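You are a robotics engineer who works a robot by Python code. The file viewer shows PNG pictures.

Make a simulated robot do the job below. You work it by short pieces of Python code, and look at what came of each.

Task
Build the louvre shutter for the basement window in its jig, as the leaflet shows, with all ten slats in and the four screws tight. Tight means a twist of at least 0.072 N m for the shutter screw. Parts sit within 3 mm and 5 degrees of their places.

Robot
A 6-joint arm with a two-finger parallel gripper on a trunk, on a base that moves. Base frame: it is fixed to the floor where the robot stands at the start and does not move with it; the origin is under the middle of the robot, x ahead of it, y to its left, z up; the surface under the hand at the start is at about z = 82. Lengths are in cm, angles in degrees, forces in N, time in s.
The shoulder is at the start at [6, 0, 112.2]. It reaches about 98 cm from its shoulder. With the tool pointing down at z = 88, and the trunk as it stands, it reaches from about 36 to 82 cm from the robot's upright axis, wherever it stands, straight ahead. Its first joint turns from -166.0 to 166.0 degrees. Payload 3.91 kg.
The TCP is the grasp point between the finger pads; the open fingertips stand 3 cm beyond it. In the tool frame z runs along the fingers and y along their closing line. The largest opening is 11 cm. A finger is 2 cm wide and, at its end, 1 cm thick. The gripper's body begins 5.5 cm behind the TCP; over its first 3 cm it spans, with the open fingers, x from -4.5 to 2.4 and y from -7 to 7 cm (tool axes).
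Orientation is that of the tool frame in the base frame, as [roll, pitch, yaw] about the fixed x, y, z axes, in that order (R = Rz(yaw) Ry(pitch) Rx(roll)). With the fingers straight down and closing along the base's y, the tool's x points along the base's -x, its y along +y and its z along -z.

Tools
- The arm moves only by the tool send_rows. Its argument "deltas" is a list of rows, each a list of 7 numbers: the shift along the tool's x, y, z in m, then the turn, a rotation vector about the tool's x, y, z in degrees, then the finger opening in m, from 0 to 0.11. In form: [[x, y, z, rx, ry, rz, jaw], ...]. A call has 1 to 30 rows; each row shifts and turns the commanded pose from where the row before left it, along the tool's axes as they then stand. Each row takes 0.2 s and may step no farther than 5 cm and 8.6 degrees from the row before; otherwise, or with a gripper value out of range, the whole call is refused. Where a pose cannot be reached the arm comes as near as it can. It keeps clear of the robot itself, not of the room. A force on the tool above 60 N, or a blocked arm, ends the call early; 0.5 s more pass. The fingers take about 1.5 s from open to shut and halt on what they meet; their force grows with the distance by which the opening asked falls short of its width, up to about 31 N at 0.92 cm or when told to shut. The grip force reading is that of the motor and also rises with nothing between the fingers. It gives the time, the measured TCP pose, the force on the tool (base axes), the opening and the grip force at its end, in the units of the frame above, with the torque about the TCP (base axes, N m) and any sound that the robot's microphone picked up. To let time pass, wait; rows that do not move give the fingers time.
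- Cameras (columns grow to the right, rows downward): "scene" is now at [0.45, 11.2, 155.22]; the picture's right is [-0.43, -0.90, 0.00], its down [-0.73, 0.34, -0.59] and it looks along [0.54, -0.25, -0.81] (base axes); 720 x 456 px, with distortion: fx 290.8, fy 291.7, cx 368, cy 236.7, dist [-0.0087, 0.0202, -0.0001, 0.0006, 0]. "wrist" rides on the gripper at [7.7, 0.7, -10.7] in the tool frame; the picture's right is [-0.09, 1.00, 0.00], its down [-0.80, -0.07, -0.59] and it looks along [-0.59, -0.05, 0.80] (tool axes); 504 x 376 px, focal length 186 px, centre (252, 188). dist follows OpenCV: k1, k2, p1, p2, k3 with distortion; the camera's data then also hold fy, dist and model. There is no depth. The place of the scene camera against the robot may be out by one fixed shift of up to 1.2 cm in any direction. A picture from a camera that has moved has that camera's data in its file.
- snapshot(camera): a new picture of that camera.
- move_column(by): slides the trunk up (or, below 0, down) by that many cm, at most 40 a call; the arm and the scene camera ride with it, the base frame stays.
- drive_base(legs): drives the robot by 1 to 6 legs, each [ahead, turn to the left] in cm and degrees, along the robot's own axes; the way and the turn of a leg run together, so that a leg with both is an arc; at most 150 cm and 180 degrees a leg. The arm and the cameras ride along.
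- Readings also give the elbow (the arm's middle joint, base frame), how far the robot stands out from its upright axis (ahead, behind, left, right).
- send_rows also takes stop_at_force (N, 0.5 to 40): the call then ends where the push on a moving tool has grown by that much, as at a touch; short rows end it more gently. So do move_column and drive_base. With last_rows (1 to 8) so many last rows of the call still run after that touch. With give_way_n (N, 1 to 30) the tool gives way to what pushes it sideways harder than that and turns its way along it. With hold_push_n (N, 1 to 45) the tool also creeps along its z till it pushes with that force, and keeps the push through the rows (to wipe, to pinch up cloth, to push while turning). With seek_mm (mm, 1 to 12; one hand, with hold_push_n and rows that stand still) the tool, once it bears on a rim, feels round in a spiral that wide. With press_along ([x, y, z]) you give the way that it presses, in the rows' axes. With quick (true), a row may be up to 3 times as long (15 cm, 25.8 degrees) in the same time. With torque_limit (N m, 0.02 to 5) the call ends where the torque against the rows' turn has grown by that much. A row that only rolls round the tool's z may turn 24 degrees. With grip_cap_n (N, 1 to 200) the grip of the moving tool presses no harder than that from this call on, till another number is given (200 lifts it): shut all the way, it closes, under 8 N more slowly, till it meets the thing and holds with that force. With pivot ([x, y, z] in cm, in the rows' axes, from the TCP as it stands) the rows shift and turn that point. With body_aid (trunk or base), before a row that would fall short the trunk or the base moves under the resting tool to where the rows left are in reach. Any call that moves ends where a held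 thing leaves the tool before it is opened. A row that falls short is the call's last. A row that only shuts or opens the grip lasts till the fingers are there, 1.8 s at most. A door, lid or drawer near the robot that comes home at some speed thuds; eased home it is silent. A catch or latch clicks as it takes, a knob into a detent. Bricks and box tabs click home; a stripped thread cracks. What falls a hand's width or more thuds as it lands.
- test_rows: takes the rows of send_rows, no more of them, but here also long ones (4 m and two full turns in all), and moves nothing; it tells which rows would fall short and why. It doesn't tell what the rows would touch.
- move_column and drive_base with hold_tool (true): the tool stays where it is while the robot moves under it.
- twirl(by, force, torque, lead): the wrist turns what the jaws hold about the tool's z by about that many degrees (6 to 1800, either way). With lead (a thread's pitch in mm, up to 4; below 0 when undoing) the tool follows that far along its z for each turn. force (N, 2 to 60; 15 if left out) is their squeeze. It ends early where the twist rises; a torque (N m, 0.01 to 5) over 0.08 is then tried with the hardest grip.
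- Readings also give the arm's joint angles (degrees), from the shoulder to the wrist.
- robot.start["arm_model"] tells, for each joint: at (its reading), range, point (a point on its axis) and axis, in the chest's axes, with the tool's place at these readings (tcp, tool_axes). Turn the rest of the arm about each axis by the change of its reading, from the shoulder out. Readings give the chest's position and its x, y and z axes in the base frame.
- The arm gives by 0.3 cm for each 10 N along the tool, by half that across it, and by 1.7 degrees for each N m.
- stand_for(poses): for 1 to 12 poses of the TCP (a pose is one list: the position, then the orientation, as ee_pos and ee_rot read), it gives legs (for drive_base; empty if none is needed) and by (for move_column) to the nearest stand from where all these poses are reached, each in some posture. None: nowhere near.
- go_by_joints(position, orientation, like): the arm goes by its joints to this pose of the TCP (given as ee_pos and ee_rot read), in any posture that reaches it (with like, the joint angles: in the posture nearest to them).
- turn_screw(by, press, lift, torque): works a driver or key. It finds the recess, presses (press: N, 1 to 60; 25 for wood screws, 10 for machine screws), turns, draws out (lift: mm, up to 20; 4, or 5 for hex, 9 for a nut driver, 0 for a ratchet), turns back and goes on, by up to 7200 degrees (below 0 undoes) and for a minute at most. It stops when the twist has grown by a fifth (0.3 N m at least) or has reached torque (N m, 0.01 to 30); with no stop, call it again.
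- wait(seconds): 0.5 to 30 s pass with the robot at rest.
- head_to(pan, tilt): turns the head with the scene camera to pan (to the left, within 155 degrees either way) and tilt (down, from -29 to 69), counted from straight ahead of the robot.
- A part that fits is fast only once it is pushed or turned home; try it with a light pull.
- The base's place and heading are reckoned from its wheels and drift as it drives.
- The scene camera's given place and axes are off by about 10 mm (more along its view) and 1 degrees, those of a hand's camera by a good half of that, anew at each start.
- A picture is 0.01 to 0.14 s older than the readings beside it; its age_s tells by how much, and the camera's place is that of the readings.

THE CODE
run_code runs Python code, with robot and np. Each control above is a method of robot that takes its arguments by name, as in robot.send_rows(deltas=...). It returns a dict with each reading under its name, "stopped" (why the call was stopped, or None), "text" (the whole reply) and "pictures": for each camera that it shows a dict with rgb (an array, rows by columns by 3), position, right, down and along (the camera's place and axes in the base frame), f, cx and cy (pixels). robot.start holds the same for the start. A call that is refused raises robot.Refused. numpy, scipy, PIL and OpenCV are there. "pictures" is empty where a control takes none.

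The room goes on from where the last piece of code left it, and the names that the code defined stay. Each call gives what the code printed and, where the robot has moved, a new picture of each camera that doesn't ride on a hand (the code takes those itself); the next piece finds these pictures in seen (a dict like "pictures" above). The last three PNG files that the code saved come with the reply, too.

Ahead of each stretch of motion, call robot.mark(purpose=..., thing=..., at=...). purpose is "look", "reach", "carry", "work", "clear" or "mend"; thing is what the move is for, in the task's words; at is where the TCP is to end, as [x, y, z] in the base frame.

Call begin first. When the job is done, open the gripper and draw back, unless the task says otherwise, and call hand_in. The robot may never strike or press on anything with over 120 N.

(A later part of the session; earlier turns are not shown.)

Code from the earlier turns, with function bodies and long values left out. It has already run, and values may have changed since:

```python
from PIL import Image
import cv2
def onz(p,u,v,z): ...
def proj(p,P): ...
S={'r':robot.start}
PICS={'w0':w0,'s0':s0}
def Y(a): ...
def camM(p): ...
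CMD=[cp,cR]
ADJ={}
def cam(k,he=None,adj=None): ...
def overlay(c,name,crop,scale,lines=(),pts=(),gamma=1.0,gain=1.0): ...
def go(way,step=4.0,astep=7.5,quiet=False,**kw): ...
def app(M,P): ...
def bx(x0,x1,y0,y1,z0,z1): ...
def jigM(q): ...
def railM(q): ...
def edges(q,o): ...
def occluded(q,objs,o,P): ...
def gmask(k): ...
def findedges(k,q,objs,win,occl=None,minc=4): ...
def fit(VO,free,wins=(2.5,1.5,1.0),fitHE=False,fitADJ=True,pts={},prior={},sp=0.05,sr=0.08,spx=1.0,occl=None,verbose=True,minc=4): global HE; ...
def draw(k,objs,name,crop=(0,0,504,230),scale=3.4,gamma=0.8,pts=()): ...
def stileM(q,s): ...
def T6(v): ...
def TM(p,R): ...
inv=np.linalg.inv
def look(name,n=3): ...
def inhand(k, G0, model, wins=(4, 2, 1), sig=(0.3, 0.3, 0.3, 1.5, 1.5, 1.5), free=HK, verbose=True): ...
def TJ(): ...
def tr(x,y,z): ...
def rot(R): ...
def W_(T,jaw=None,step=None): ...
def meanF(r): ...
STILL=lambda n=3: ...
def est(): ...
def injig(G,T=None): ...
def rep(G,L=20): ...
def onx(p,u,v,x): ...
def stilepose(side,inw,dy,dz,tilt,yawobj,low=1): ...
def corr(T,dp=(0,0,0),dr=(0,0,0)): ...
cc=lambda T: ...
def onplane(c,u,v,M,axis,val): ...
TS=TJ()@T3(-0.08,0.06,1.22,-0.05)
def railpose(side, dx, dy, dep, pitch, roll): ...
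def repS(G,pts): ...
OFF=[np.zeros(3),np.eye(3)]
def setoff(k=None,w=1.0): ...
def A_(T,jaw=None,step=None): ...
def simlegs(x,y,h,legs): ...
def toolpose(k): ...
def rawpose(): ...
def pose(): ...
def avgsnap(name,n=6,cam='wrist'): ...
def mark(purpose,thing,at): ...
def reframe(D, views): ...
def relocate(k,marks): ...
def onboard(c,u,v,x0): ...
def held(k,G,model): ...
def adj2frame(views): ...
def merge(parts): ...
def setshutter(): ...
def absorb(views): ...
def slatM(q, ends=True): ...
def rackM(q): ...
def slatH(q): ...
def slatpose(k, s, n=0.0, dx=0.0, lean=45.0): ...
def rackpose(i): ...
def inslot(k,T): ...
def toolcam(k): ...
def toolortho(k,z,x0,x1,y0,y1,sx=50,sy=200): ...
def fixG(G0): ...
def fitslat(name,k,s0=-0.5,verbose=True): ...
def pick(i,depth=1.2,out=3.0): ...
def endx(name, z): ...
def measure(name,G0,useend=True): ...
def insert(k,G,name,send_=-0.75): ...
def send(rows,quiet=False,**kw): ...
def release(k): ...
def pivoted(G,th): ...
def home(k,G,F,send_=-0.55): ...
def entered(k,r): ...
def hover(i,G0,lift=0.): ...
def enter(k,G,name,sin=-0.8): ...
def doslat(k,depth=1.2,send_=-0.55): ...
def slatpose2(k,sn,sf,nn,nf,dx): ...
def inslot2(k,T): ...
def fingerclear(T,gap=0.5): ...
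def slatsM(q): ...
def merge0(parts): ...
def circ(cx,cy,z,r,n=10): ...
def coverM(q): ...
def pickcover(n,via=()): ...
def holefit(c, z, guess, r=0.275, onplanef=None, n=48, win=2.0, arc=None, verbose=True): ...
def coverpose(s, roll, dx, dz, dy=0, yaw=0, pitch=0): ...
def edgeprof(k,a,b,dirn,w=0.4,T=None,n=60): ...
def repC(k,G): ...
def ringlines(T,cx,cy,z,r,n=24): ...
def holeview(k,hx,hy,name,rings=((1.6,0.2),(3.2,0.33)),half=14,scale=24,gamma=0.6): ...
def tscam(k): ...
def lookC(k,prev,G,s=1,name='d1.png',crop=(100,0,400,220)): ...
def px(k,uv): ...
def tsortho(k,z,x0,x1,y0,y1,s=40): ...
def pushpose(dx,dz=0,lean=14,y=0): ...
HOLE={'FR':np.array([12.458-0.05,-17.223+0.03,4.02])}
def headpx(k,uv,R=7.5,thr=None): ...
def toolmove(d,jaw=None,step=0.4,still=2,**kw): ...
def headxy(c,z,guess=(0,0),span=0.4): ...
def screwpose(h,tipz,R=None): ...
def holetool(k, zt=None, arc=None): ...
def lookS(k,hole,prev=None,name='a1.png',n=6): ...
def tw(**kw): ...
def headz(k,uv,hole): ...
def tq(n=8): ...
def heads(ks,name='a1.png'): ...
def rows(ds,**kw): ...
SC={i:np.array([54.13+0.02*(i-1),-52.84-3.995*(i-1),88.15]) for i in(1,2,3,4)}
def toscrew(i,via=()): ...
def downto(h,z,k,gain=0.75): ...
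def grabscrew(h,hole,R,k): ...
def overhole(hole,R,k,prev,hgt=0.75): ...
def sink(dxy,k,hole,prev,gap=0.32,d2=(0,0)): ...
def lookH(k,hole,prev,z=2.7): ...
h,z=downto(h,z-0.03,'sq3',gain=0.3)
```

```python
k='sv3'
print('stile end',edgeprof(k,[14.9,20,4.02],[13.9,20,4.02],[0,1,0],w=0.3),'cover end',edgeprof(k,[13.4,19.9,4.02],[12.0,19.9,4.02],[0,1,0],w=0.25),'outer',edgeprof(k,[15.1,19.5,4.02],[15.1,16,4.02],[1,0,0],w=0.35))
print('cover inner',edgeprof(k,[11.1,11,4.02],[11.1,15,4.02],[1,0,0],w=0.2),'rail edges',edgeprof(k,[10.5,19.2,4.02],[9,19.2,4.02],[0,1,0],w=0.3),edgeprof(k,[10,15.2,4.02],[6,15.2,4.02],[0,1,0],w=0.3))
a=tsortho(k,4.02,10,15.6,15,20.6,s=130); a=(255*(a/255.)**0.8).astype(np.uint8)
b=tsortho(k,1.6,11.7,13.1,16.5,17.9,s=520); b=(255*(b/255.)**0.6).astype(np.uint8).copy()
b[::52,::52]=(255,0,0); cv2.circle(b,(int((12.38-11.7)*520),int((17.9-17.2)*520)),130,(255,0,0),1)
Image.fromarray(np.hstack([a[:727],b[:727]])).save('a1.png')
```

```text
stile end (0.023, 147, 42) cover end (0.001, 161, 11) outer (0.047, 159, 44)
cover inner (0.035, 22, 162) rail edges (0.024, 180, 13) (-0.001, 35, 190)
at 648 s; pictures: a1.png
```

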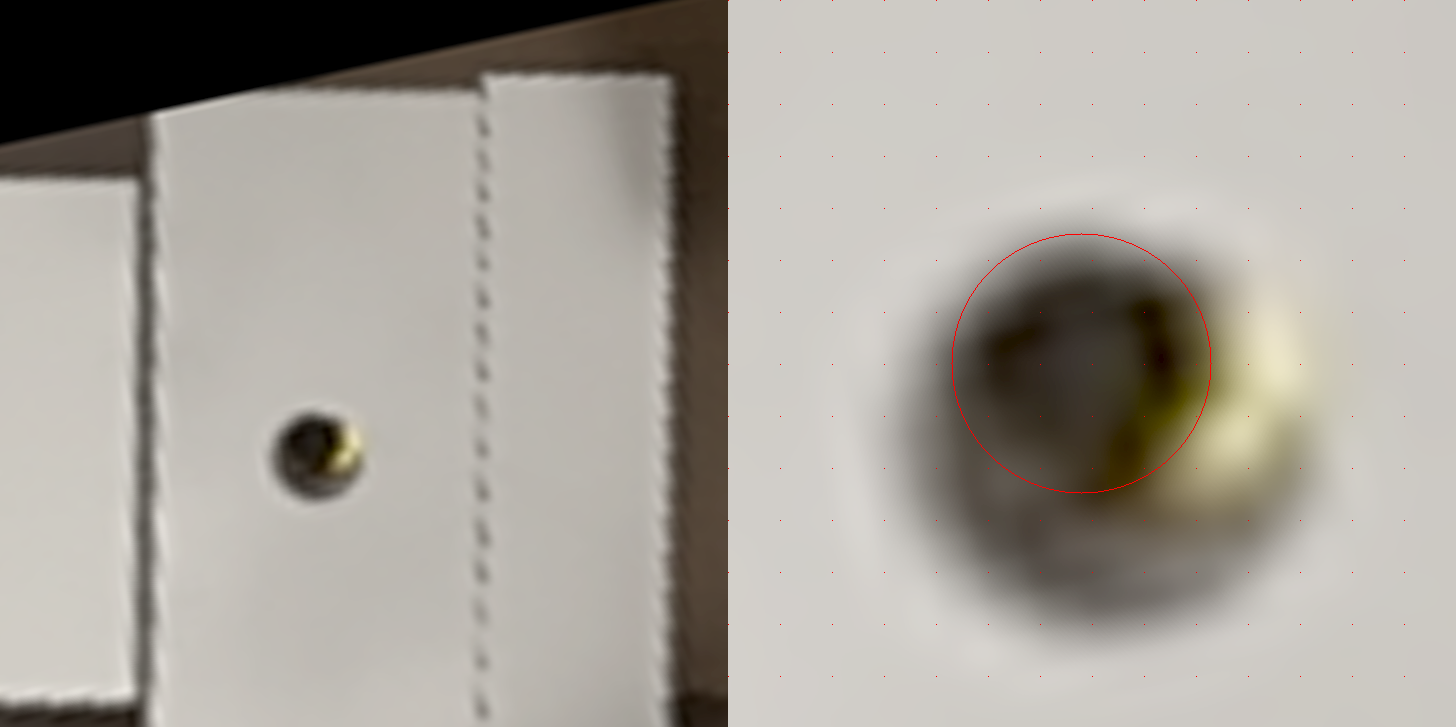

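```python
HOLE['FL']=np.array([12.425,17.085,4.02])
TIP=onz(toolcam('sv3'),243+263/18,135+226/18,5.87); print(TIP)
setoff('sv3'); OFF[0]+=np.array([0,0.03,0]); OFF[1]=np.eye(3)
Hh=overhole('FL',Y(-72),'sh3','sv3',hgt=0.7); print(PICS['sh3']['tp'][0][2]-87.24)
```

```text
[-0.069 -0.007  5.87 ]
   OFF [-0.108 -0.038 -0.112] [-0.066 -0.189  0.074]
t: 649.6 | ee_pos: [51.93, -8.8, 93.72] | ee_rot: [-179.9, 0.0, 107.7] | contact_force: [-0.1, 1.0, 0.2] | wrist_torque: [0.04, 0.01, 0.0] | finger_gap: 0.81 | finger_force: 31.2 | joint angles: [-38.9, 45.0, 0.0, 90.1, 0.0, 45.0, 92.6] | stopped: None
   >> mean force: [-0.48, 0.03, 0.02] / joints allow a turn about the tool's z of: [80.0, -260.0]
   meas-cmd [0.08  0.013 0.022] [-0.031  0.095  0.103]
sh3 hole in tool [-0.136  0.032  6.434] minus tip [-0.068  0.039  0.564] ADJ [ 0.013  0.054 -0.042 -0.095  0.154 -0.114]
6.4759559747158875
at 650 s; pictures: scene, a1.png
```

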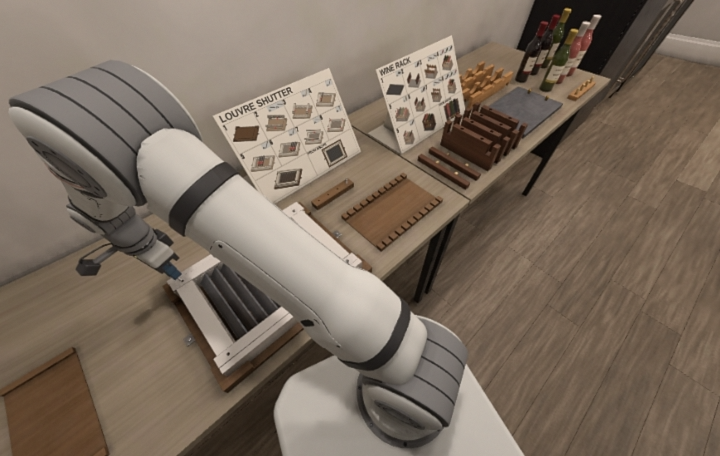

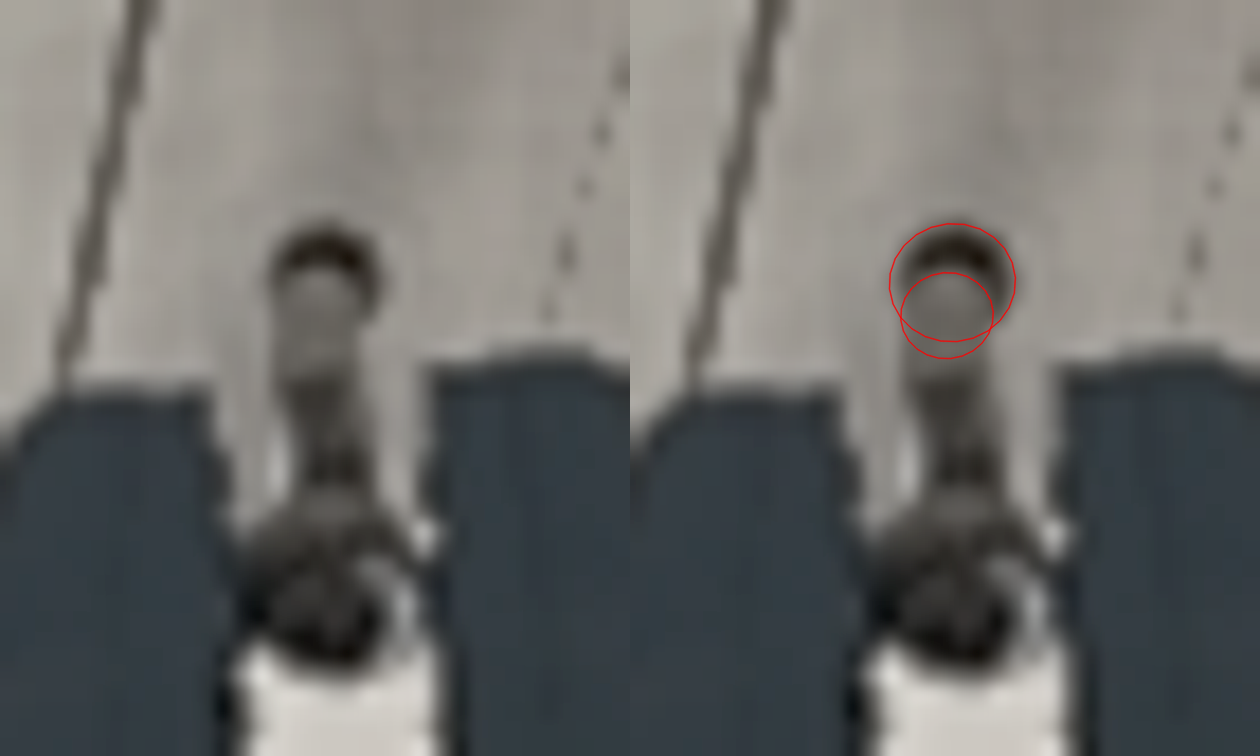

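```python
Hh=sink((-0.01,0.03),'sk3','FL','sh3',gap=0.58,d2=(0.05,0))
```

```text
t: 653.8 | ee_pos: [51.76, -8.89, 90.49] | ee_rot: [-179.9, 0.0, 107.6] | contact_force: [-1.1, -0.6, 1.0] | wrist_torque: [0.06, 0.0, -0.03] | finger_gap: 0.81 | finger_force: 31.1 | joint angles: [-38.8, 48.1, 0.0, 90.2, 0.0, 41.8, 92.5] | stopped: stopped in row 19: the force on the tool changed by as much as was asked; the commanded pose now lies on the row's line, as far along as the tool got
   >> joints allow a turn about the tool's z of: [80.0, -260.0] / stopped in row 19: the force on the tool changed by as much as was asked; the commanded pose now lies on the row's line, as far along as the tool got
   meas-cmd [-0.105 -0.126  0.   ] [-0.031  0.095  0.003]
sank 3.230000000000004
sk3 hole in tool [-0.17   0.064  3.241] minus tip [-0.102  0.071 -2.629] ADJ [ 0.099  0.149 -0.021  0.044  0.12  -0.114]
tool over cover by reading 3.262021724954309
at 654 s; pictures: scene, a1.png
```

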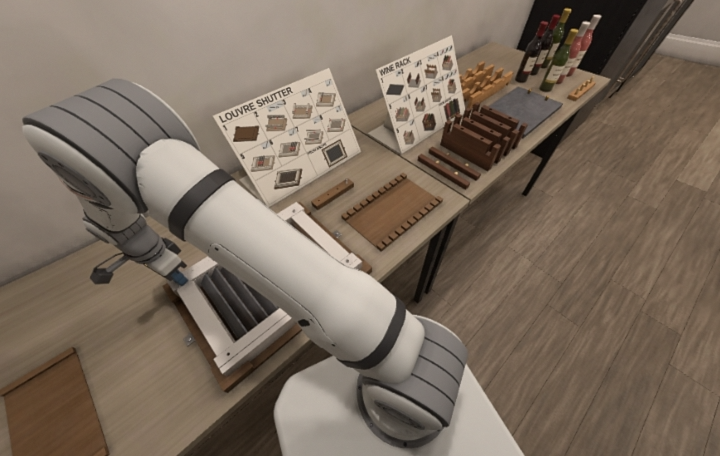

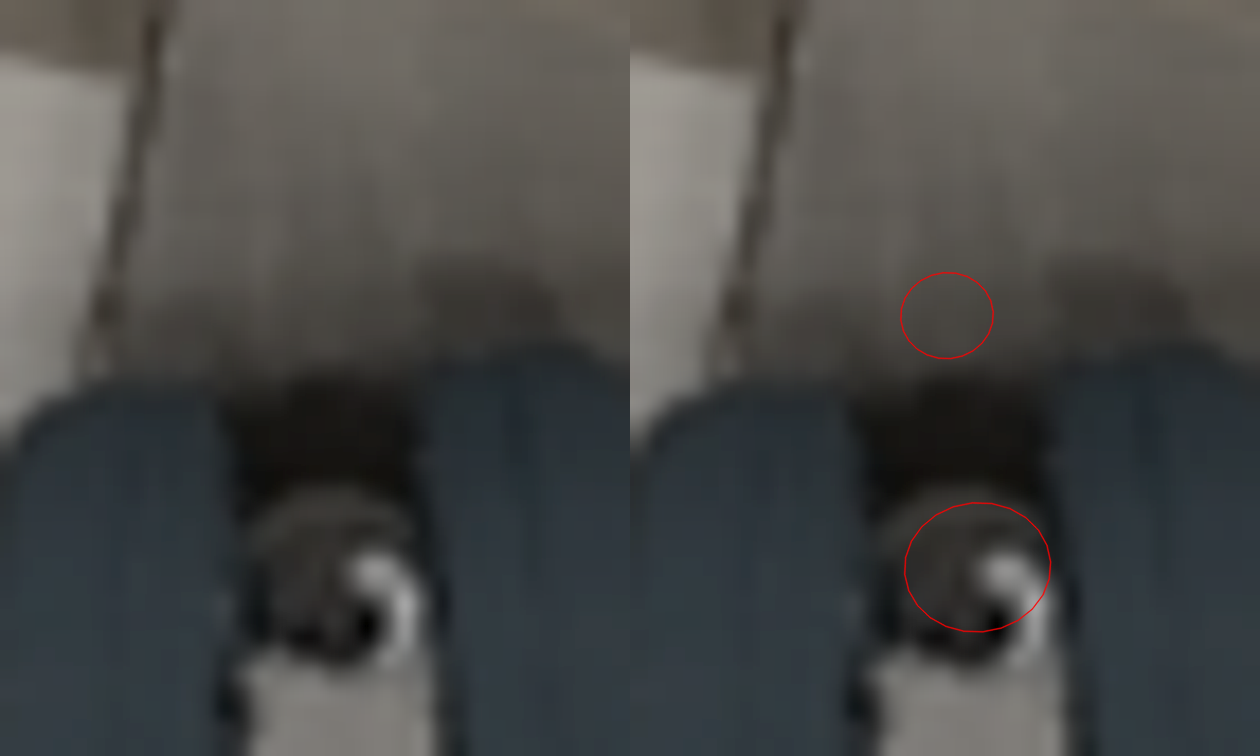

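```python
HOLE['FL']=np.array([12.38,17.2,4.02])
mark('work','screw',pose()[0]-[0,0,0.15])
r=tw(by=720,force=15,lead=0.55)
lookH('st3','FL','sk3'); headz('sk3',(240+333/18,130+597/18),'FL')
```

```text
t: 697.2 | ee_pos: [51.81, -8.75, 90.4] | ee_rot: [-179.5, 0.1, 107.6] | contact_force: [-0.6, -0.1, 0.6] | wrist_torque: [-0.01, -0.01, 0.0] | finger_gap: 1.49 | finger_force: 0.0 | joint angles: [-38.9, 48.4, 0.0, 89.7, -0.1, 42.4, 92.8] | stopped: None
   >> mean force: [0.13, 0.14, 0.2] / fingers rolled: 720.0 / strokes: 5
   dz -0.0899999999999892
head in tool [35.422 -0.24  -0.02 ]
st3 head over cover 0.672 side [0.062 0.017] tool z over cover 3.187 reading 3.149
sk3 head over cover 0.491 side [-0.063 -0.018] tool z over cover 3.241 reading 3.262
at 697 s; pictures: scene, a1.png
```

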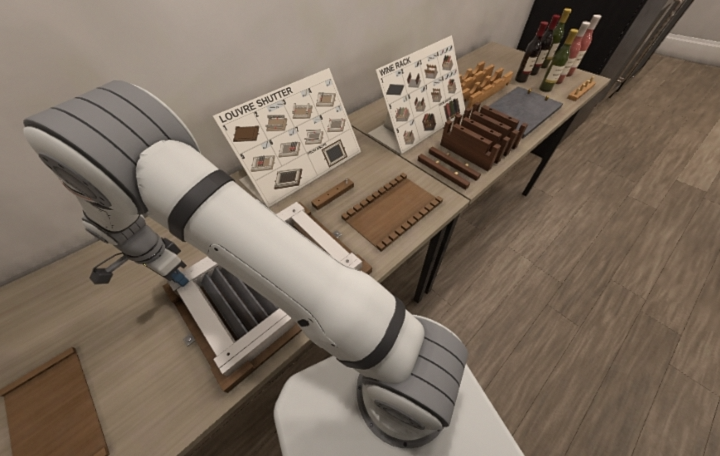

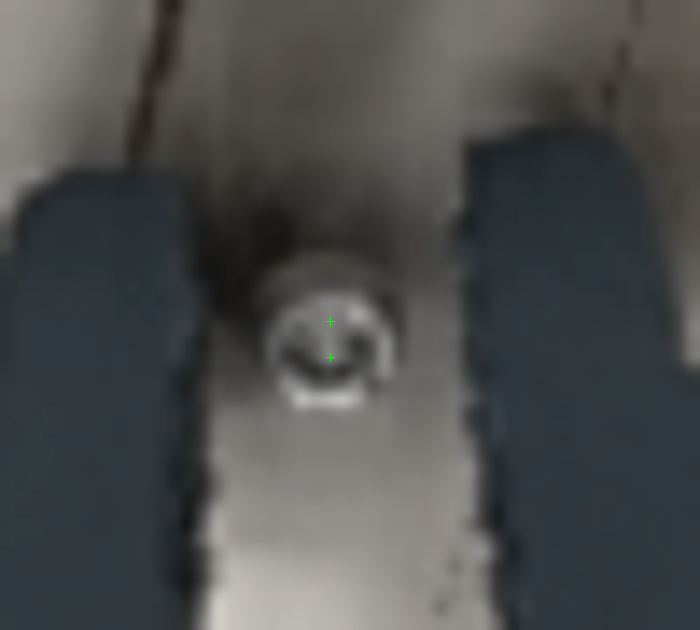

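```python
r=tw(by=1260,force=15,lead=0.1,torque=0.12)
lookH('su3','FL','st3',z=2.8)
```

```text
t: 773.3 | ee_pos: [51.95, -8.85, 90.58] | ee_rot: [-179.0, -0.1, 79.2] | contact_force: [-0.4, -0.3, 0.9] | wrist_torque: [-0.02, 0.03, 0.0] | finger_gap: 1.56 | finger_force: 0.0 | joint angles: [-38.6, 48.5, 0.0, 89.4, 0.9, 42.9, 120.1] | stopped: it turns too hard, or the strokes slip, at about 0.08 N m
   >> mean force: [-0.15, -0.13, 0.3] / fingers rolled: 1066.0 / strokes: 9 / stopped: it turns too hard, or the strokes slip, at about 0.08 N m
   dz 0.1799999999999926
head in tool [38.362 -0.1   -0.02 ]
su3 head over cover 0.396 side [ 0.011 -0.003] tool z over cover 3.143 reading 3.211
at 773 s; pictures: scene, a1.png
```

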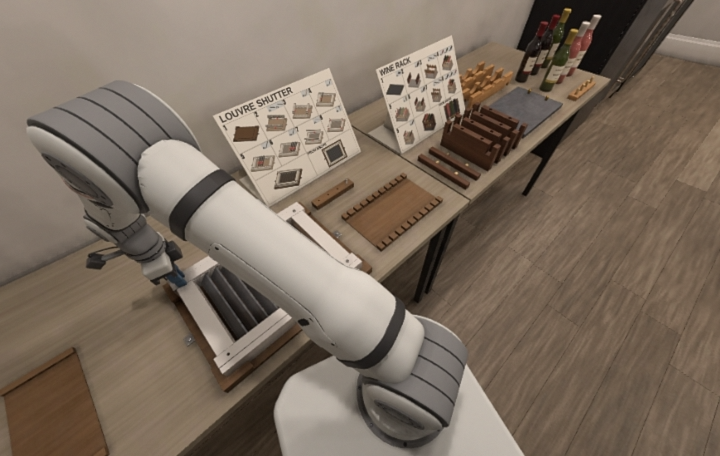

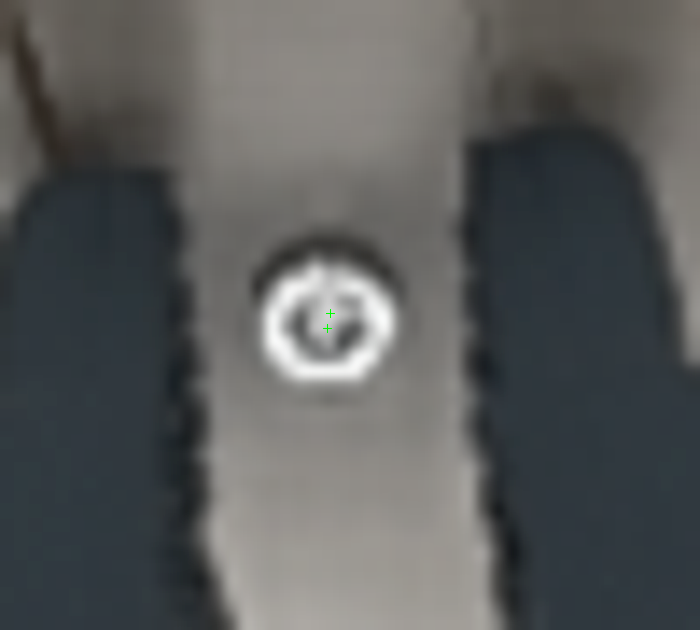

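```python
g=S['r']['finger_gap']/100
r=rows([[0,0,0.0007,0,0,0,g],[0]*6+[g],[0,0,0,0,0,0,0.0],[0]*7])
r=rows([[0,0,0,0,0,2.5,0.0]]*14,torque_limit=0.14)
```

```text
t: 774.6 | ee_pos: [51.82, -8.72, 90.42] | ee_rot: [-179.0, -0.1, 79.3] | contact_force: [1.1, 0.5, 1.1] | wrist_torque: [0.02, 0.03, -0.01] | finger_gap: 0.77 | finger_force: 31.3 | joint angles: [-38.6, 48.5, 0.0, 89.4, 0.9, 42.9, 120.2] | stopped: None
   >> mean force: [0.71, -0.3, 0.55] / joints allow a turn about the tool's z of: [50.0, -290.0]
t: 780.2 | ee_pos: [51.86, -8.74, 90.46] | ee_rot: [-179.2, 0.6, 44.4] | contact_force: [1.2, 2.9, 3.2] | wrist_torque: [0.05, -0.05, 0.03] | finger_gap: 0.77 | finger_force: 31.0 | joint angles: [-38.6, 48.5, 0.0, 89.3, 0.8, 42.9, 155.0] | stopped: None
   >> joints allow a turn about the tool's z of: [10.0, -320.0]
at 780 s; pictures: scene
```

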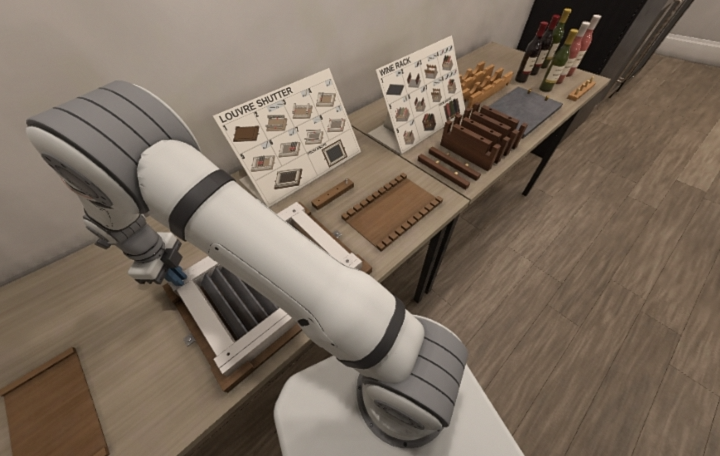

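```python
look('sx3',12)
def headortho(k,z=2.78,c=(0,0),w=0.8,s=300,world=False):
    tc=toolcam(k); g=np.linspace(w,-w,int(2*w*s)); Xx,Yy=np.meshgrid(g,-g,indexing='ij')
    P=np.stack([Xx.ravel(),Yy.ravel(),np.zeros(Xx.size)],1)
    if world: P=P@Y(-90).T@cam(k)['tool'][1]; P[:,2]=0
    uv=(proj(tc,P+[c[0],c[1],z])-0.5).astype(np.float32)
    return cv2.remap(tc['rgb'],uv[:,0].reshape(Xx.shape),uv[:,1].reshape(Xx.shape),cv2.INTER_LANCZOS4)
Image.fromarray(np.hstack([headortho('st3',c=(-.25,0)),headortho('su3',c=(-.08,0)),headortho('sx3',c=(-.08,0))])).save('a1.png')
ADJ['sx3']=ADJ['su3'].copy(); fit({'sx3':['S']},[],wins=(2,1.5,1),sp=0.08,sr=0.1); print(cam('sx3')['tool'][0][2]-87.24,PICS['sx3']['tp'][0][2]-87.24, app(inv(TM(*cam('sx3')['tool']))@TS,HOLE['FL']))
```

```text
sx3/S:n409 med0.28
{'sx3': array([ 0.159,  0.052, -0.029, -0.008,  0.016,  0.202])}
3.1626450895745677 3.1913750340974616 [-0.134  0.002  3.164]
at 780 s; pictures: a1.png
```

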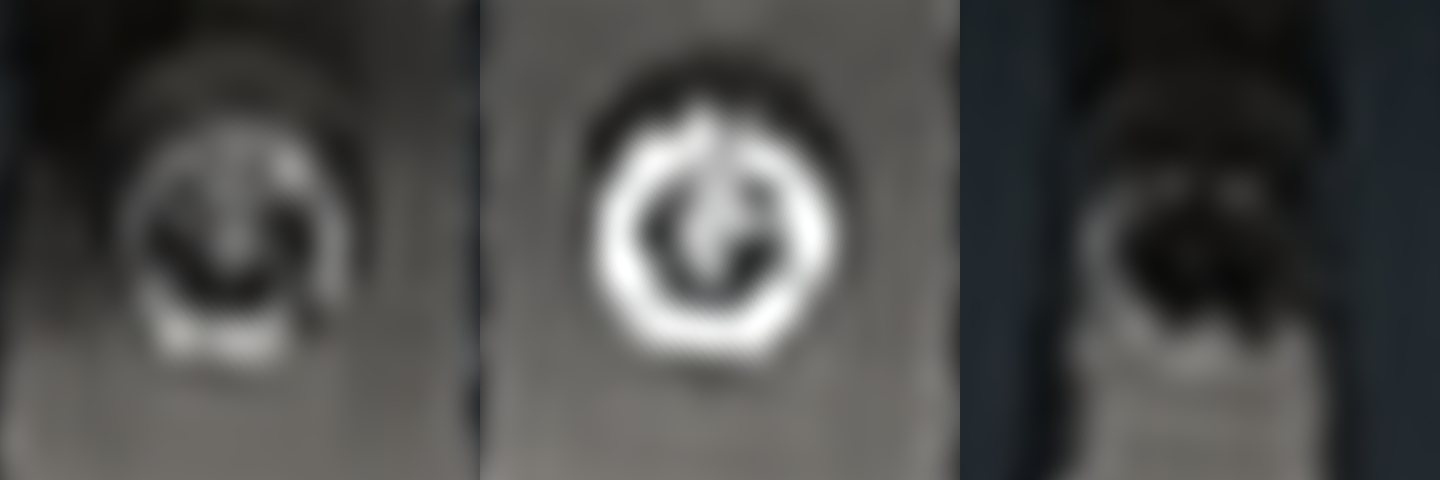

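```python
def regrip(hole,k,yaw,prev,back=True):
    Tt=TM(*cam(prev)['tool']); P=app(TS,HOLE[hole]); d=P[:2]-(Tt[:3,3]+Tt[:3,2]*2.9)[:2]; print('centre by',d)
    CMD[0],CMD[1]=pose()
    tipnow=CMD[0]+CMD[1][:,2]*2.9; R=Y(yaw); tgt=tipnow+[0.8*d[0],0.8*d[1],0.08]-R[:,2]*2.9
    go([(None,None,1.6)]*(1 if S['jaw']<1 else 0)+[(tgt,R,1.6)]+STILL(1),astep=8.5,quiet=True)
    r=go([(tgt+[0,0,-0.5],None,None,0.06)],stop_at_force=1.5)
    look(k,6); ADJ[k]=ADJ[prev].copy(); fit({k:['S']},[],wins=(2,1.5,1),sp=0.08,sr=0.1,verbose=False)
    print('hole in tool',app(inv(TM(*cam(k)['tool']))@TS,HOLE[hole]),'reading',PICS[k]['tp'][0][2]-87.24)
    Image.fromarray(np.hstack([headortho(k,z=2.7,w=1.0,s=250),headortho(prev,z=2.7,w=1.0,s=250)])).save('a1.png')
mark('mend','screw',pose()[0])
regrip('FL','sy3',-80,'sx3')
```

```text
centre by [-0.098 -0.096]
t: 783.8 | ee_pos: [51.8, -8.97, 90.36] | ee_rot: [-179.8, -0.1, 99.4] | contact_force: [-0.7, -1.2, -0.2] | wrist_torque: [0.0, -0.01, -0.01] | finger_gap: 1.55 | finger_force: 0.0 | joint angles: [-38.7, 48.1, 0.0, 90.4, 0.1, 41.6, 100.8] | stopped: stopped in row 4: the force on the tool changed by as much as was asked; the commanded pose now lies on the row's line, as far along as the tool got
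   >> joints allow a turn about the tool's z of: [70.0, -270.0] / stopped in row 4: the force on the tool changed by as much as was asked; the commanded pose now lies on the row's line, as far along as the tool got
   meas-cmd [ 0.07  -0.161  0.   ] [ 0.064  0.214 -0.197]
hole in tool [0.088 0.087 3.03 ] reading 3.107788184143942
at 784 s; pictures: scene, a1.png
```

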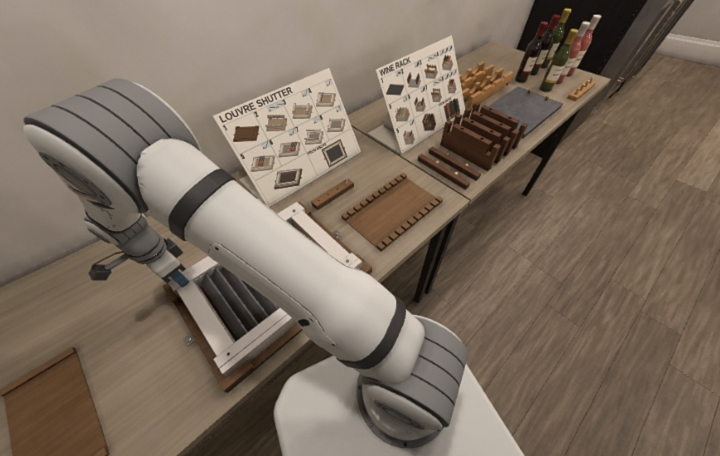

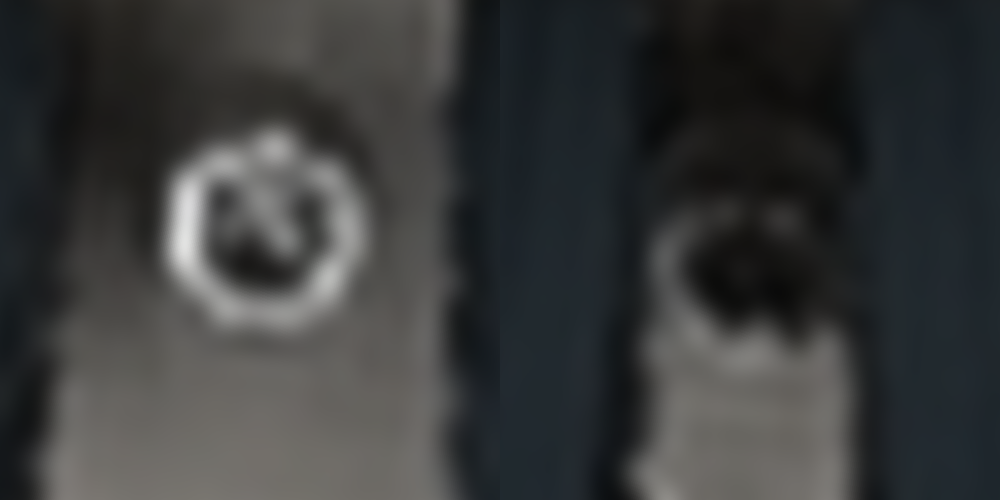

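```python
mark('work','screw',pose()[0])
r=rows([[0.0004,0.0004,0,0,0,0,0.0],[0,0,0,0,0,0,0.0],[0]*7]) 
for i in range(3):
    r=rows([[0,0,0,0,0,3,0.0]]*3,torque_limit=0.15)
    if r['stopped']: break
look('sz3',10)
Image.fromarray(np.hstack([headortho('sy3',z=2.7,w=0.8,s=300),headortho('sz3',z=2.7,w=0.8,s=300)])).save('a1.png')
```

```text
t: 785.0 | ee_pos: [51.84, -8.93, 90.37] | ee_rot: [-179.8, 0.0, 99.4] | contact_force: [1.4, -2.8, 1.1] | wrist_torque: [-0.08, -0.03, -0.01] | finger_gap: 0.78 | finger_force: 30.9 | joint angles: [-38.8, 48.1, 0.0, 90.3, -0.1, 41.7, 101.0] | stopped: None
   >> mean force: [0.57, -3.12, 1.09] / joints allow a turn about the tool's z of: [70.0, -270.0]
t: 786.4 | ee_pos: [51.73, -8.76, 90.38] | ee_rot: [179.9, 0.1, 90.7] | contact_force: [-0.5, 0.7, 0.8] | wrist_torque: [0.01, 0.01, 0.1] | finger_gap: 0.77 | finger_force: 31.5 | joint angles: [-38.9, 48.1, 0.0, 90.4, -0.2, 41.5, 109.8] | stopped: None
   >> joints allow a turn about the tool's z of: [60.0, -280.0]
t: 787.7 | ee_pos: [51.73, -8.76, 90.37] | ee_rot: [179.8, -0.1, 82.0] | contact_force: [-0.9, 0.0, -0.5] | wrist_torque: [0.02, 0.03, 0.09] | finger_gap: 0.79 | finger_force: 31.1 | joint angles: [-38.8, 48.1, 0.0, 90.4, -0.2, 41.4, 118.4] | stopped: None
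   >> joints allow a turn about the tool's z of: [50.0, -290.0]
t: 788.8 | ee_pos: [51.77, -8.77, 90.38] | ee_rot: [179.9, -0.1, 72.6] | contact_force: [-0.5, 2.5, 0.4] | wrist_torque: [0.05, -0.01, 0.09] | finger_gap: 0.79 | finger_force: 31.4 | joint angles: [-38.8, 48.1, 0.0, 90.4, 0.0, 41.4, 127.6] | stopped: None
   >> joints allow a turn about the tool's z of: [40.0, -300.0]
at 789 s; pictures: scene, a1.png
```

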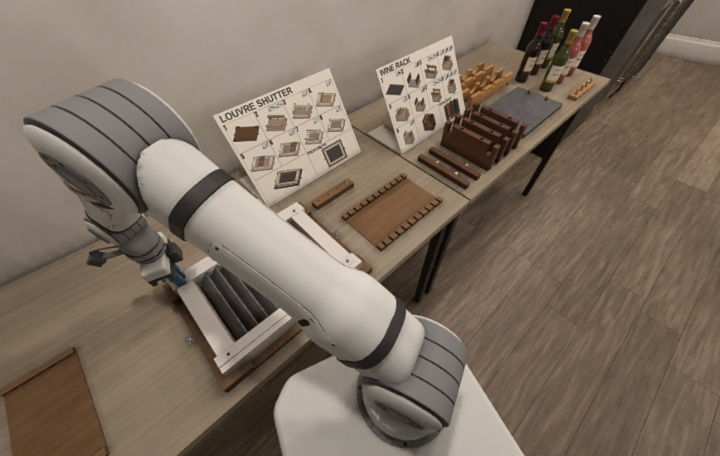

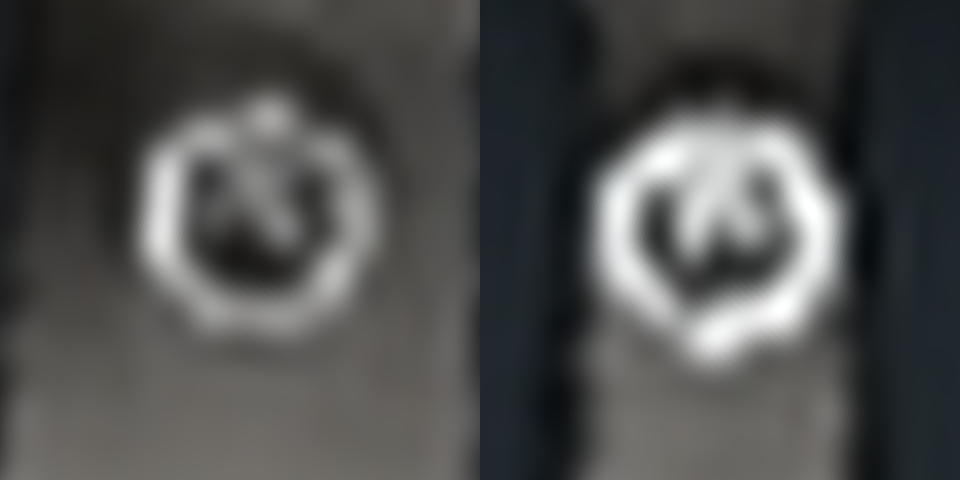

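```python
def overhead(hole,k,yaw,prev,via=()):
    P=app(TS,HOLE[hole]); T=TM(P+[-0.1,-0.05,3.8],Y(yaw)); mark('reach','screw',P+[0,0,3.1])
    go(list(via)+[W_(tr(0,0,0.8)@T,1.8,4.5),W_(T,1.8,0.4)]+STILL(2))
    look(k,8); ADJ[k]=ADJ[prev].copy(); fit({k:['S']},[],wins=(2,1.5,1),sp=0.08,sr=0.1,verbose=False)
    Hh=app(inv(TM(*cam(k)['tool']))@TS,HOLE[hole]); hh=headxy(toolcam(k),Hh[2]-0.38); print('hole in tool',Hh,'head',hh,'reading',PICS[k]['tp'][0][2]-87.24)
    Image.fromarray(headortho(k,z=Hh[2]-0.38,w=1.0,s=300)).save('a1.png'); return Hh,hh
mark('clear','screw',pose()[0]+[0,0,1.5])
go([(None,None,1.7),(CMD[0]+[0,0,1.3],None,1.8,1.3)],quiet=True)
Hh,hh=overhead('FR','ck1',-90,'sw1')
```

```text
t: 792.7 | ee_pos: [51.79, -43.2, 91.04] | ee_rot: [-179.8, -0.2, 89.3] | contact_force: [0.4, 0.8, 0.1] | wrist_torque: [-0.01, -0.01, -0.03] | finger_gap: 1.75 | finger_force: 0.1 | joint angles: [-4.7, 45.5, 0.0, 94.9, 0.2, 39.9, 76.6] | stopped: None
   >> mean force: [-0.22, -0.31, -0.2] / joints allow a turn about the tool's z of: [90.0, -250.0]
   meas-cmd [ 0.036 -0.     0.   ] [ 0.201  0.199 -0.297]
hole in tool [ 0.028 -0.001  3.688] head [28.141  0.    -0.1  ] reading 3.7191090870720274
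at 793 s; pictures: scene, a1.png
```

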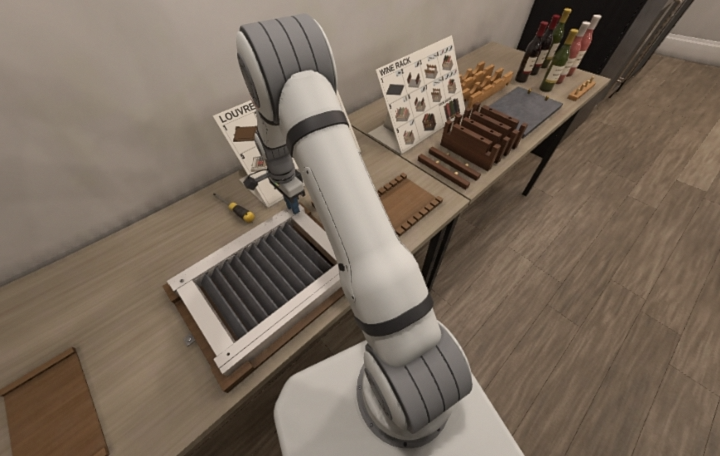

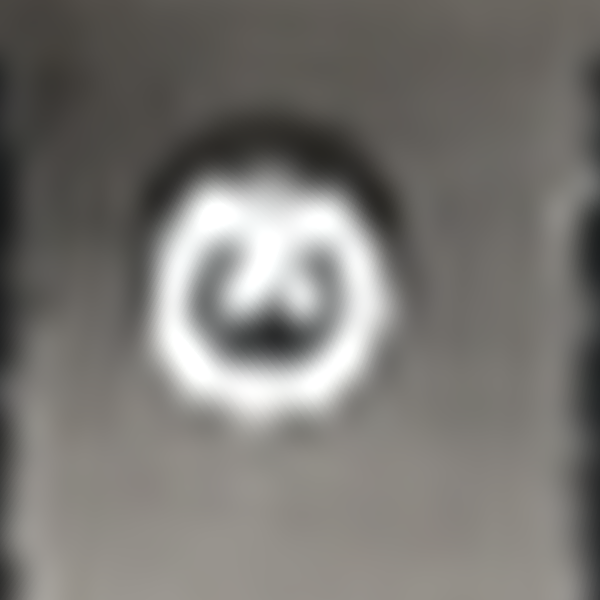

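```python
def snug(Hh,hh,k,n=4):
    r=go([(CMD[0]+CMD[1]@np.array([0.5*hh[1],0.5*hh[2],Hh[2]-3.07]),None,1.5,0.22)]+STILL(1),stop_at_force=3,quiet=True)
    mark('work','screw',pose()[0])
    r=rows([[0,0,0,0,0,0,0.0],[0]*7]); look(k+'a',8)
    for i in range(n):
        r=rows([[0,0,0,0,0,3,0.0]]*3)
        if r['stopped'] or r['wrist_torque'][2]>0.15: break
    look(k+'b',8); print('over cover',PICS[k+'b']['tp'][0][2]-87.24)
    Image.fromarray(np.hstack([headortho(k+'a',z=2.7,w=0.8,s=300),headortho(k+'b',z=2.7,w=0.8,s=300)])).save('a1.png')
snug(Hh,hh,'cl1',3)
```

```text
t: 794.7 | ee_pos: [51.65, -43.19, 90.46] | ee_rot: [-179.9, -0.1, 89.3] | contact_force: [0.3, -0.8, 1.0] | wrist_torque: [-0.05, -0.04, 0.01] | finger_gap: 0.81 | finger_force: 31.0 | joint angles: [-4.7, 45.9, 0.0, 95.1, 0.1, 39.1, 76.7] | stopped: None
   >> mean force: [0.41, -0.41, 1.24] / joints allow a turn about the tool's z of: [90.0, -250.0]
t: 795.9 | ee_pos: [51.66, -43.17, 90.47] | ee_rot: [-179.9, 0.0, 80.5] | contact_force: [-1.9, -1.5, -0.1] | wrist_torque: [-0.02, 0.04, 0.08] | finger_gap: 0.81 | finger_force: 30.8 | joint angles: [-4.8, 45.9, 0.0, 95.1, 0.0, 39.1, 85.7] | stopped: None
   >> joints allow a turn about the tool's z of: [80.0, -250.0]
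t: 797.0 | ee_pos: [51.65, -43.16, 90.46] | ee_rot: [180.0, 0.0, 71.3] | contact_force: [-1.1, -0.7, 3.6] | wrist_torque: [0.0, 0.07, 0.04] | finger_gap: 0.76 | finger_force: 31.5 | joint angles: [-4.7, 46.0, 0.0, 95.1, 0.1, 39.1, 94.7] | stopped: None
   >> joints allow a turn about the tool's z of: [70.0, -260.0]
t: 798.0 | ee_pos: [51.65, -43.14, 90.46] | ee_rot: [-179.9, -0.1, 62.5] | contact_force: [0.7, 0.1, 1.3] | wrist_torque: [0.0, -0.01, 0.06] | finger_gap: 0.77 | finger_force: 31.0 | joint angles: [-4.7, 45.8, 0.0, 95.4, 0.1, 38.8, 103.5] | stopped: None
   >> joints allow a turn about the tool's z of: [70.0, -270.0]
over cover 3.1827866566015217
at 798 s; pictures: scene, a1.png
```

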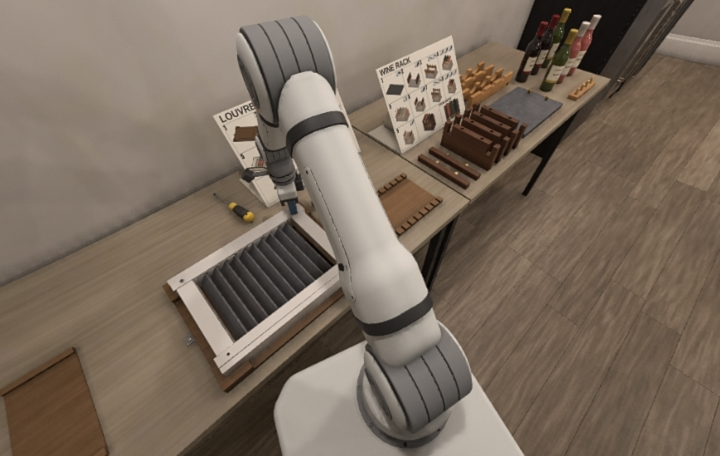

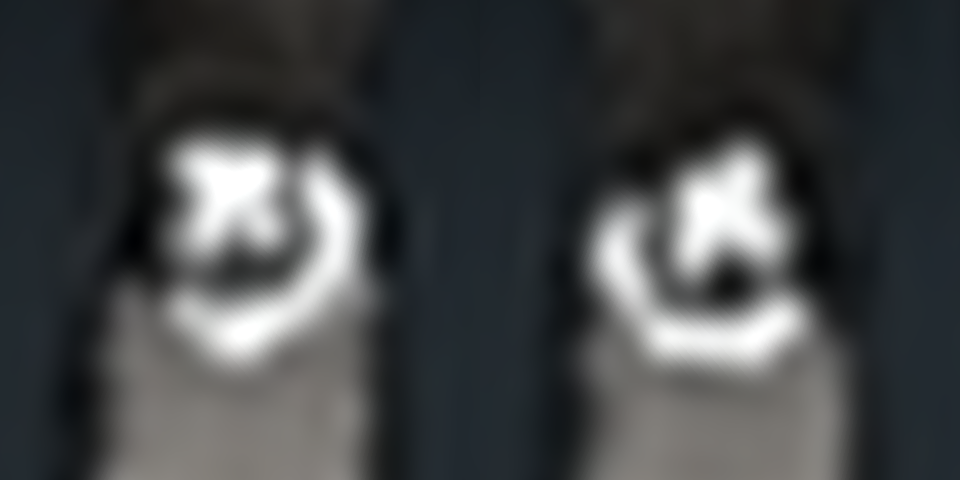

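```python
r=rows([[0,0,0,0,0,0,0.013],[0,0,0,0,0,-14,0.013],[0,0,0,0,0,-14,0.013]]+[[0,0,0.0005,0,0,0,0.013]]*6,stop_at_force=2.5)
r=rows([[0,0,0,0,0,0,0.0],[0]*7]); look('cm1a',8); print('over cover',PICS['cm1a']['tp'][0][2]-87.24)
r=rows([[0,0,0,0,0,3,0.0]]*12,torque_limit=0.12)
look('cm1b',8)
Image.fromarray(np.hstack([headortho(k,z=2.7,w=0.8,s=300) for k in('cl1b','cm1a','cm1b')])).save('a1.png')
```

```text
t: 799.4 | ee_pos: [51.67, -43.16, 90.46] | ee_rot: [-180.0, -0.1, 64.6] | contact_force: [1.0, 0.2, 0.4] | wrist_torque: [0.0, -0.01, 0.04] | finger_gap: 1.3 | finger_force: 0.1 | joint angles: [-4.7, 45.8, 0.0, 95.3, 0.1, 38.8, 101.5] | stopped: stopped in row 3: the force on the tool changed by as much as was asked; the commanded pose now lies on the row's line, as far along as the tool got
   >> joints allow a turn about the tool's z of: [70.0, -270.0] / stopped in row 3: the force on the tool changed by as much as was asked; the commanded pose now lies on the row's line, as far along as the tool got
t: 800.4 | ee_pos: [51.67, -43.17, 90.47] | ee_rot: [-180.0, -0.1, 64.6] | contact_force: [-0.5, -1.0, 1.4] | wrist_torque: [-0.01, 0.01, 0.0] | finger_gap: 0.76 | finger_force: 31.2 | joint angles: [-4.7, 45.8, 0.0, 95.3, 0.1, 38.8, 101.4] | stopped: None
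   >> mean force: [0.0, 0.17, 0.85] / joints allow a turn about the tool's z of: [70.0, -270.0]
over cover 3.1750850590412796
t: 803.0 | ee_pos: [51.66, -43.15, 90.46] | ee_rot: [179.8, -0.1, 48.9] | contact_force: [-0.2, -0.3, 1.2] | wrist_torque: [0.01, 0.02, -0.01] | finger_gap: 0.76 | finger_force: 31.2 | joint angles: [-4.7, 45.8, 0.0, 95.3, 0.1, 38.7, 117.2] | stopped: stopped in row 6: the torque grew by the amount asked; the commanded pose is now the measured one
   >> joints allow a turn about the tool's z of: [50.0, -290.0] / stopped in row 6: the torque grew by the amount asked; the commanded pose is now the measured one
at 803 s; pictures: scene, a1.png
```

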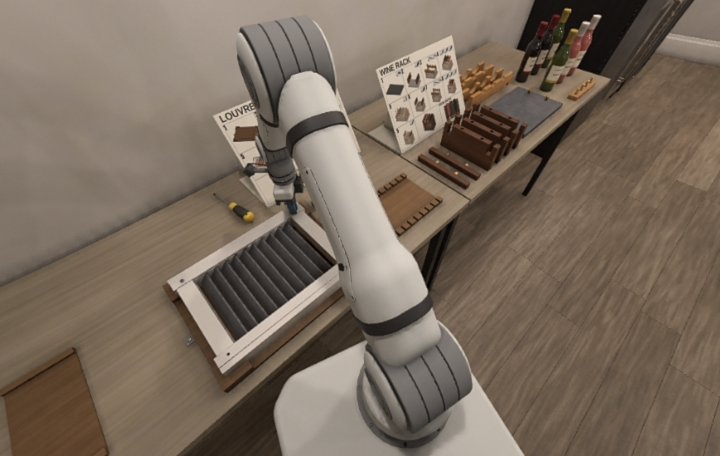

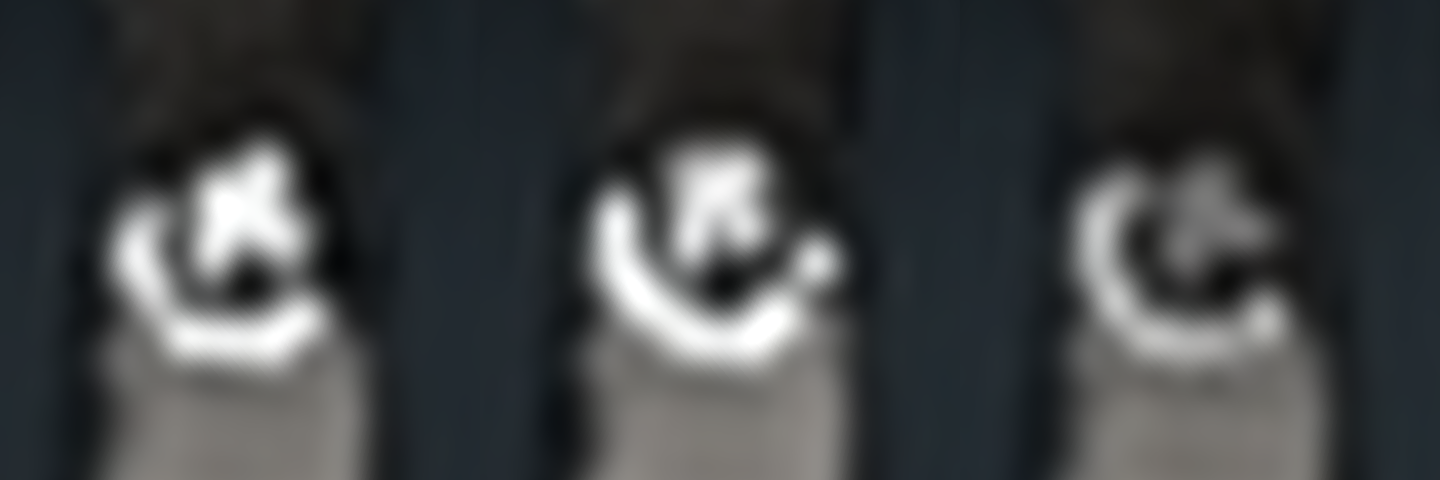

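```python
mark('clear','screw',pose()[0]+[0,0,1.5])
go([(None,None,1.7),(CMD[0]+[0,0,1.2],None,2.0,1.2)],quiet=True)
SC[4]=np.array([54.22,-64.86,88.15])
h,z=toscrew(4,via=[(CMD[0]+[0.4,-7,0.2],Y(-115),2.0,4)])
```

```text
t: 807.2 | ee_pos: [52.79, -65.1, 89.07] | ee_rot: [180.0, -0.1, 89.5] | contact_force: [0.2, 0.3, -0.1] | wrist_torque: [-0.01, -0.04, -0.01] | finger_gap: 1.97 | finger_force: 0.0 | joint angles: [13.4, 58.5, 0.0, 70.3, 0.0, 51.2, 58.5] | stopped: None
   >> mean force: [-0.19, -0.28, -0.43] / joints allow a turn about the tool's z of: [110.0, -230.0]
   meas-cmd [-0.064 -0.06  -0.18 ] [ 0.1   -0.    -0.097]
tool z 89.05730667110403 head [37.319  0.04  -0.1  ] 3.437306671104025
at 807 s; pictures: scene, a1.png
```

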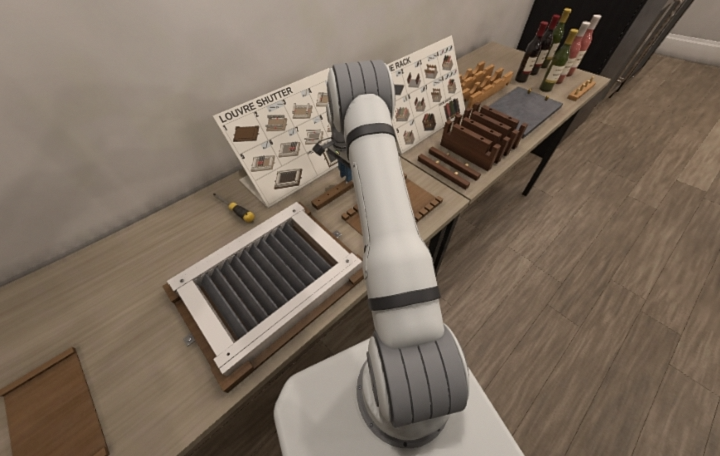

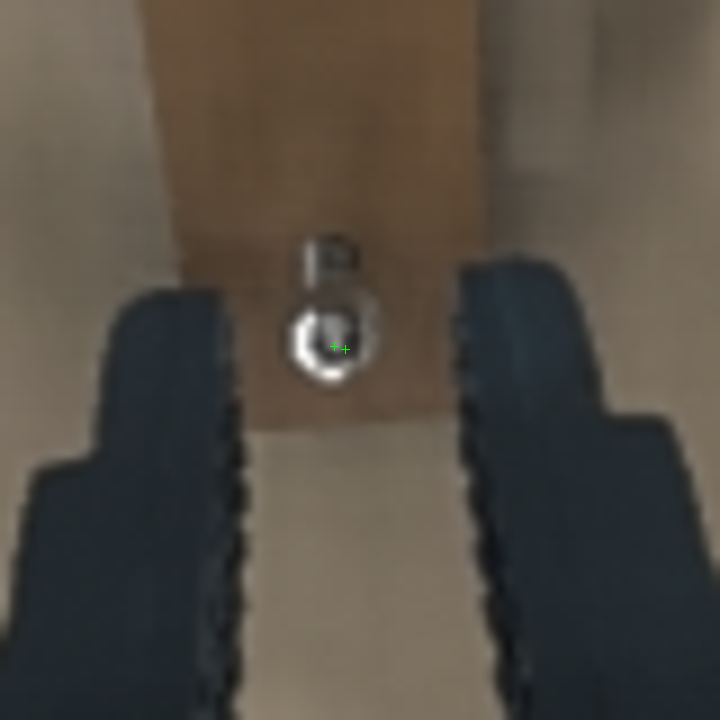

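```python
h,z=downto(h,z,'sq4',gain=0.5)
```

```text
t: 808.3 | ee_pos: [52.85, -65.06, 88.09] | ee_rot: [180.0, -0.1, 89.5] | contact_force: [0.7, -0.9, 0.6] | wrist_torque: [0.0, -0.01, -0.02] | finger_gap: 1.47 | finger_force: 0.1 | joint angles: [13.4, 59.3, 0.0, 70.4, 0.0, 50.4, 58.6] | stopped: None
   >> mean force: [0.05, 0.1, -0.39] / joints allow a turn about the tool's z of: [110.0, -230.0]
   meas-cmd [ 0.045 -0.04  -0.243] [ 0.18  -0.    -0.097]
tool z 88.10106635118562 head [38.775 -0.02  -0.06 ] 2.4810663511856177
at 808 s; pictures: scene, a1.png
```

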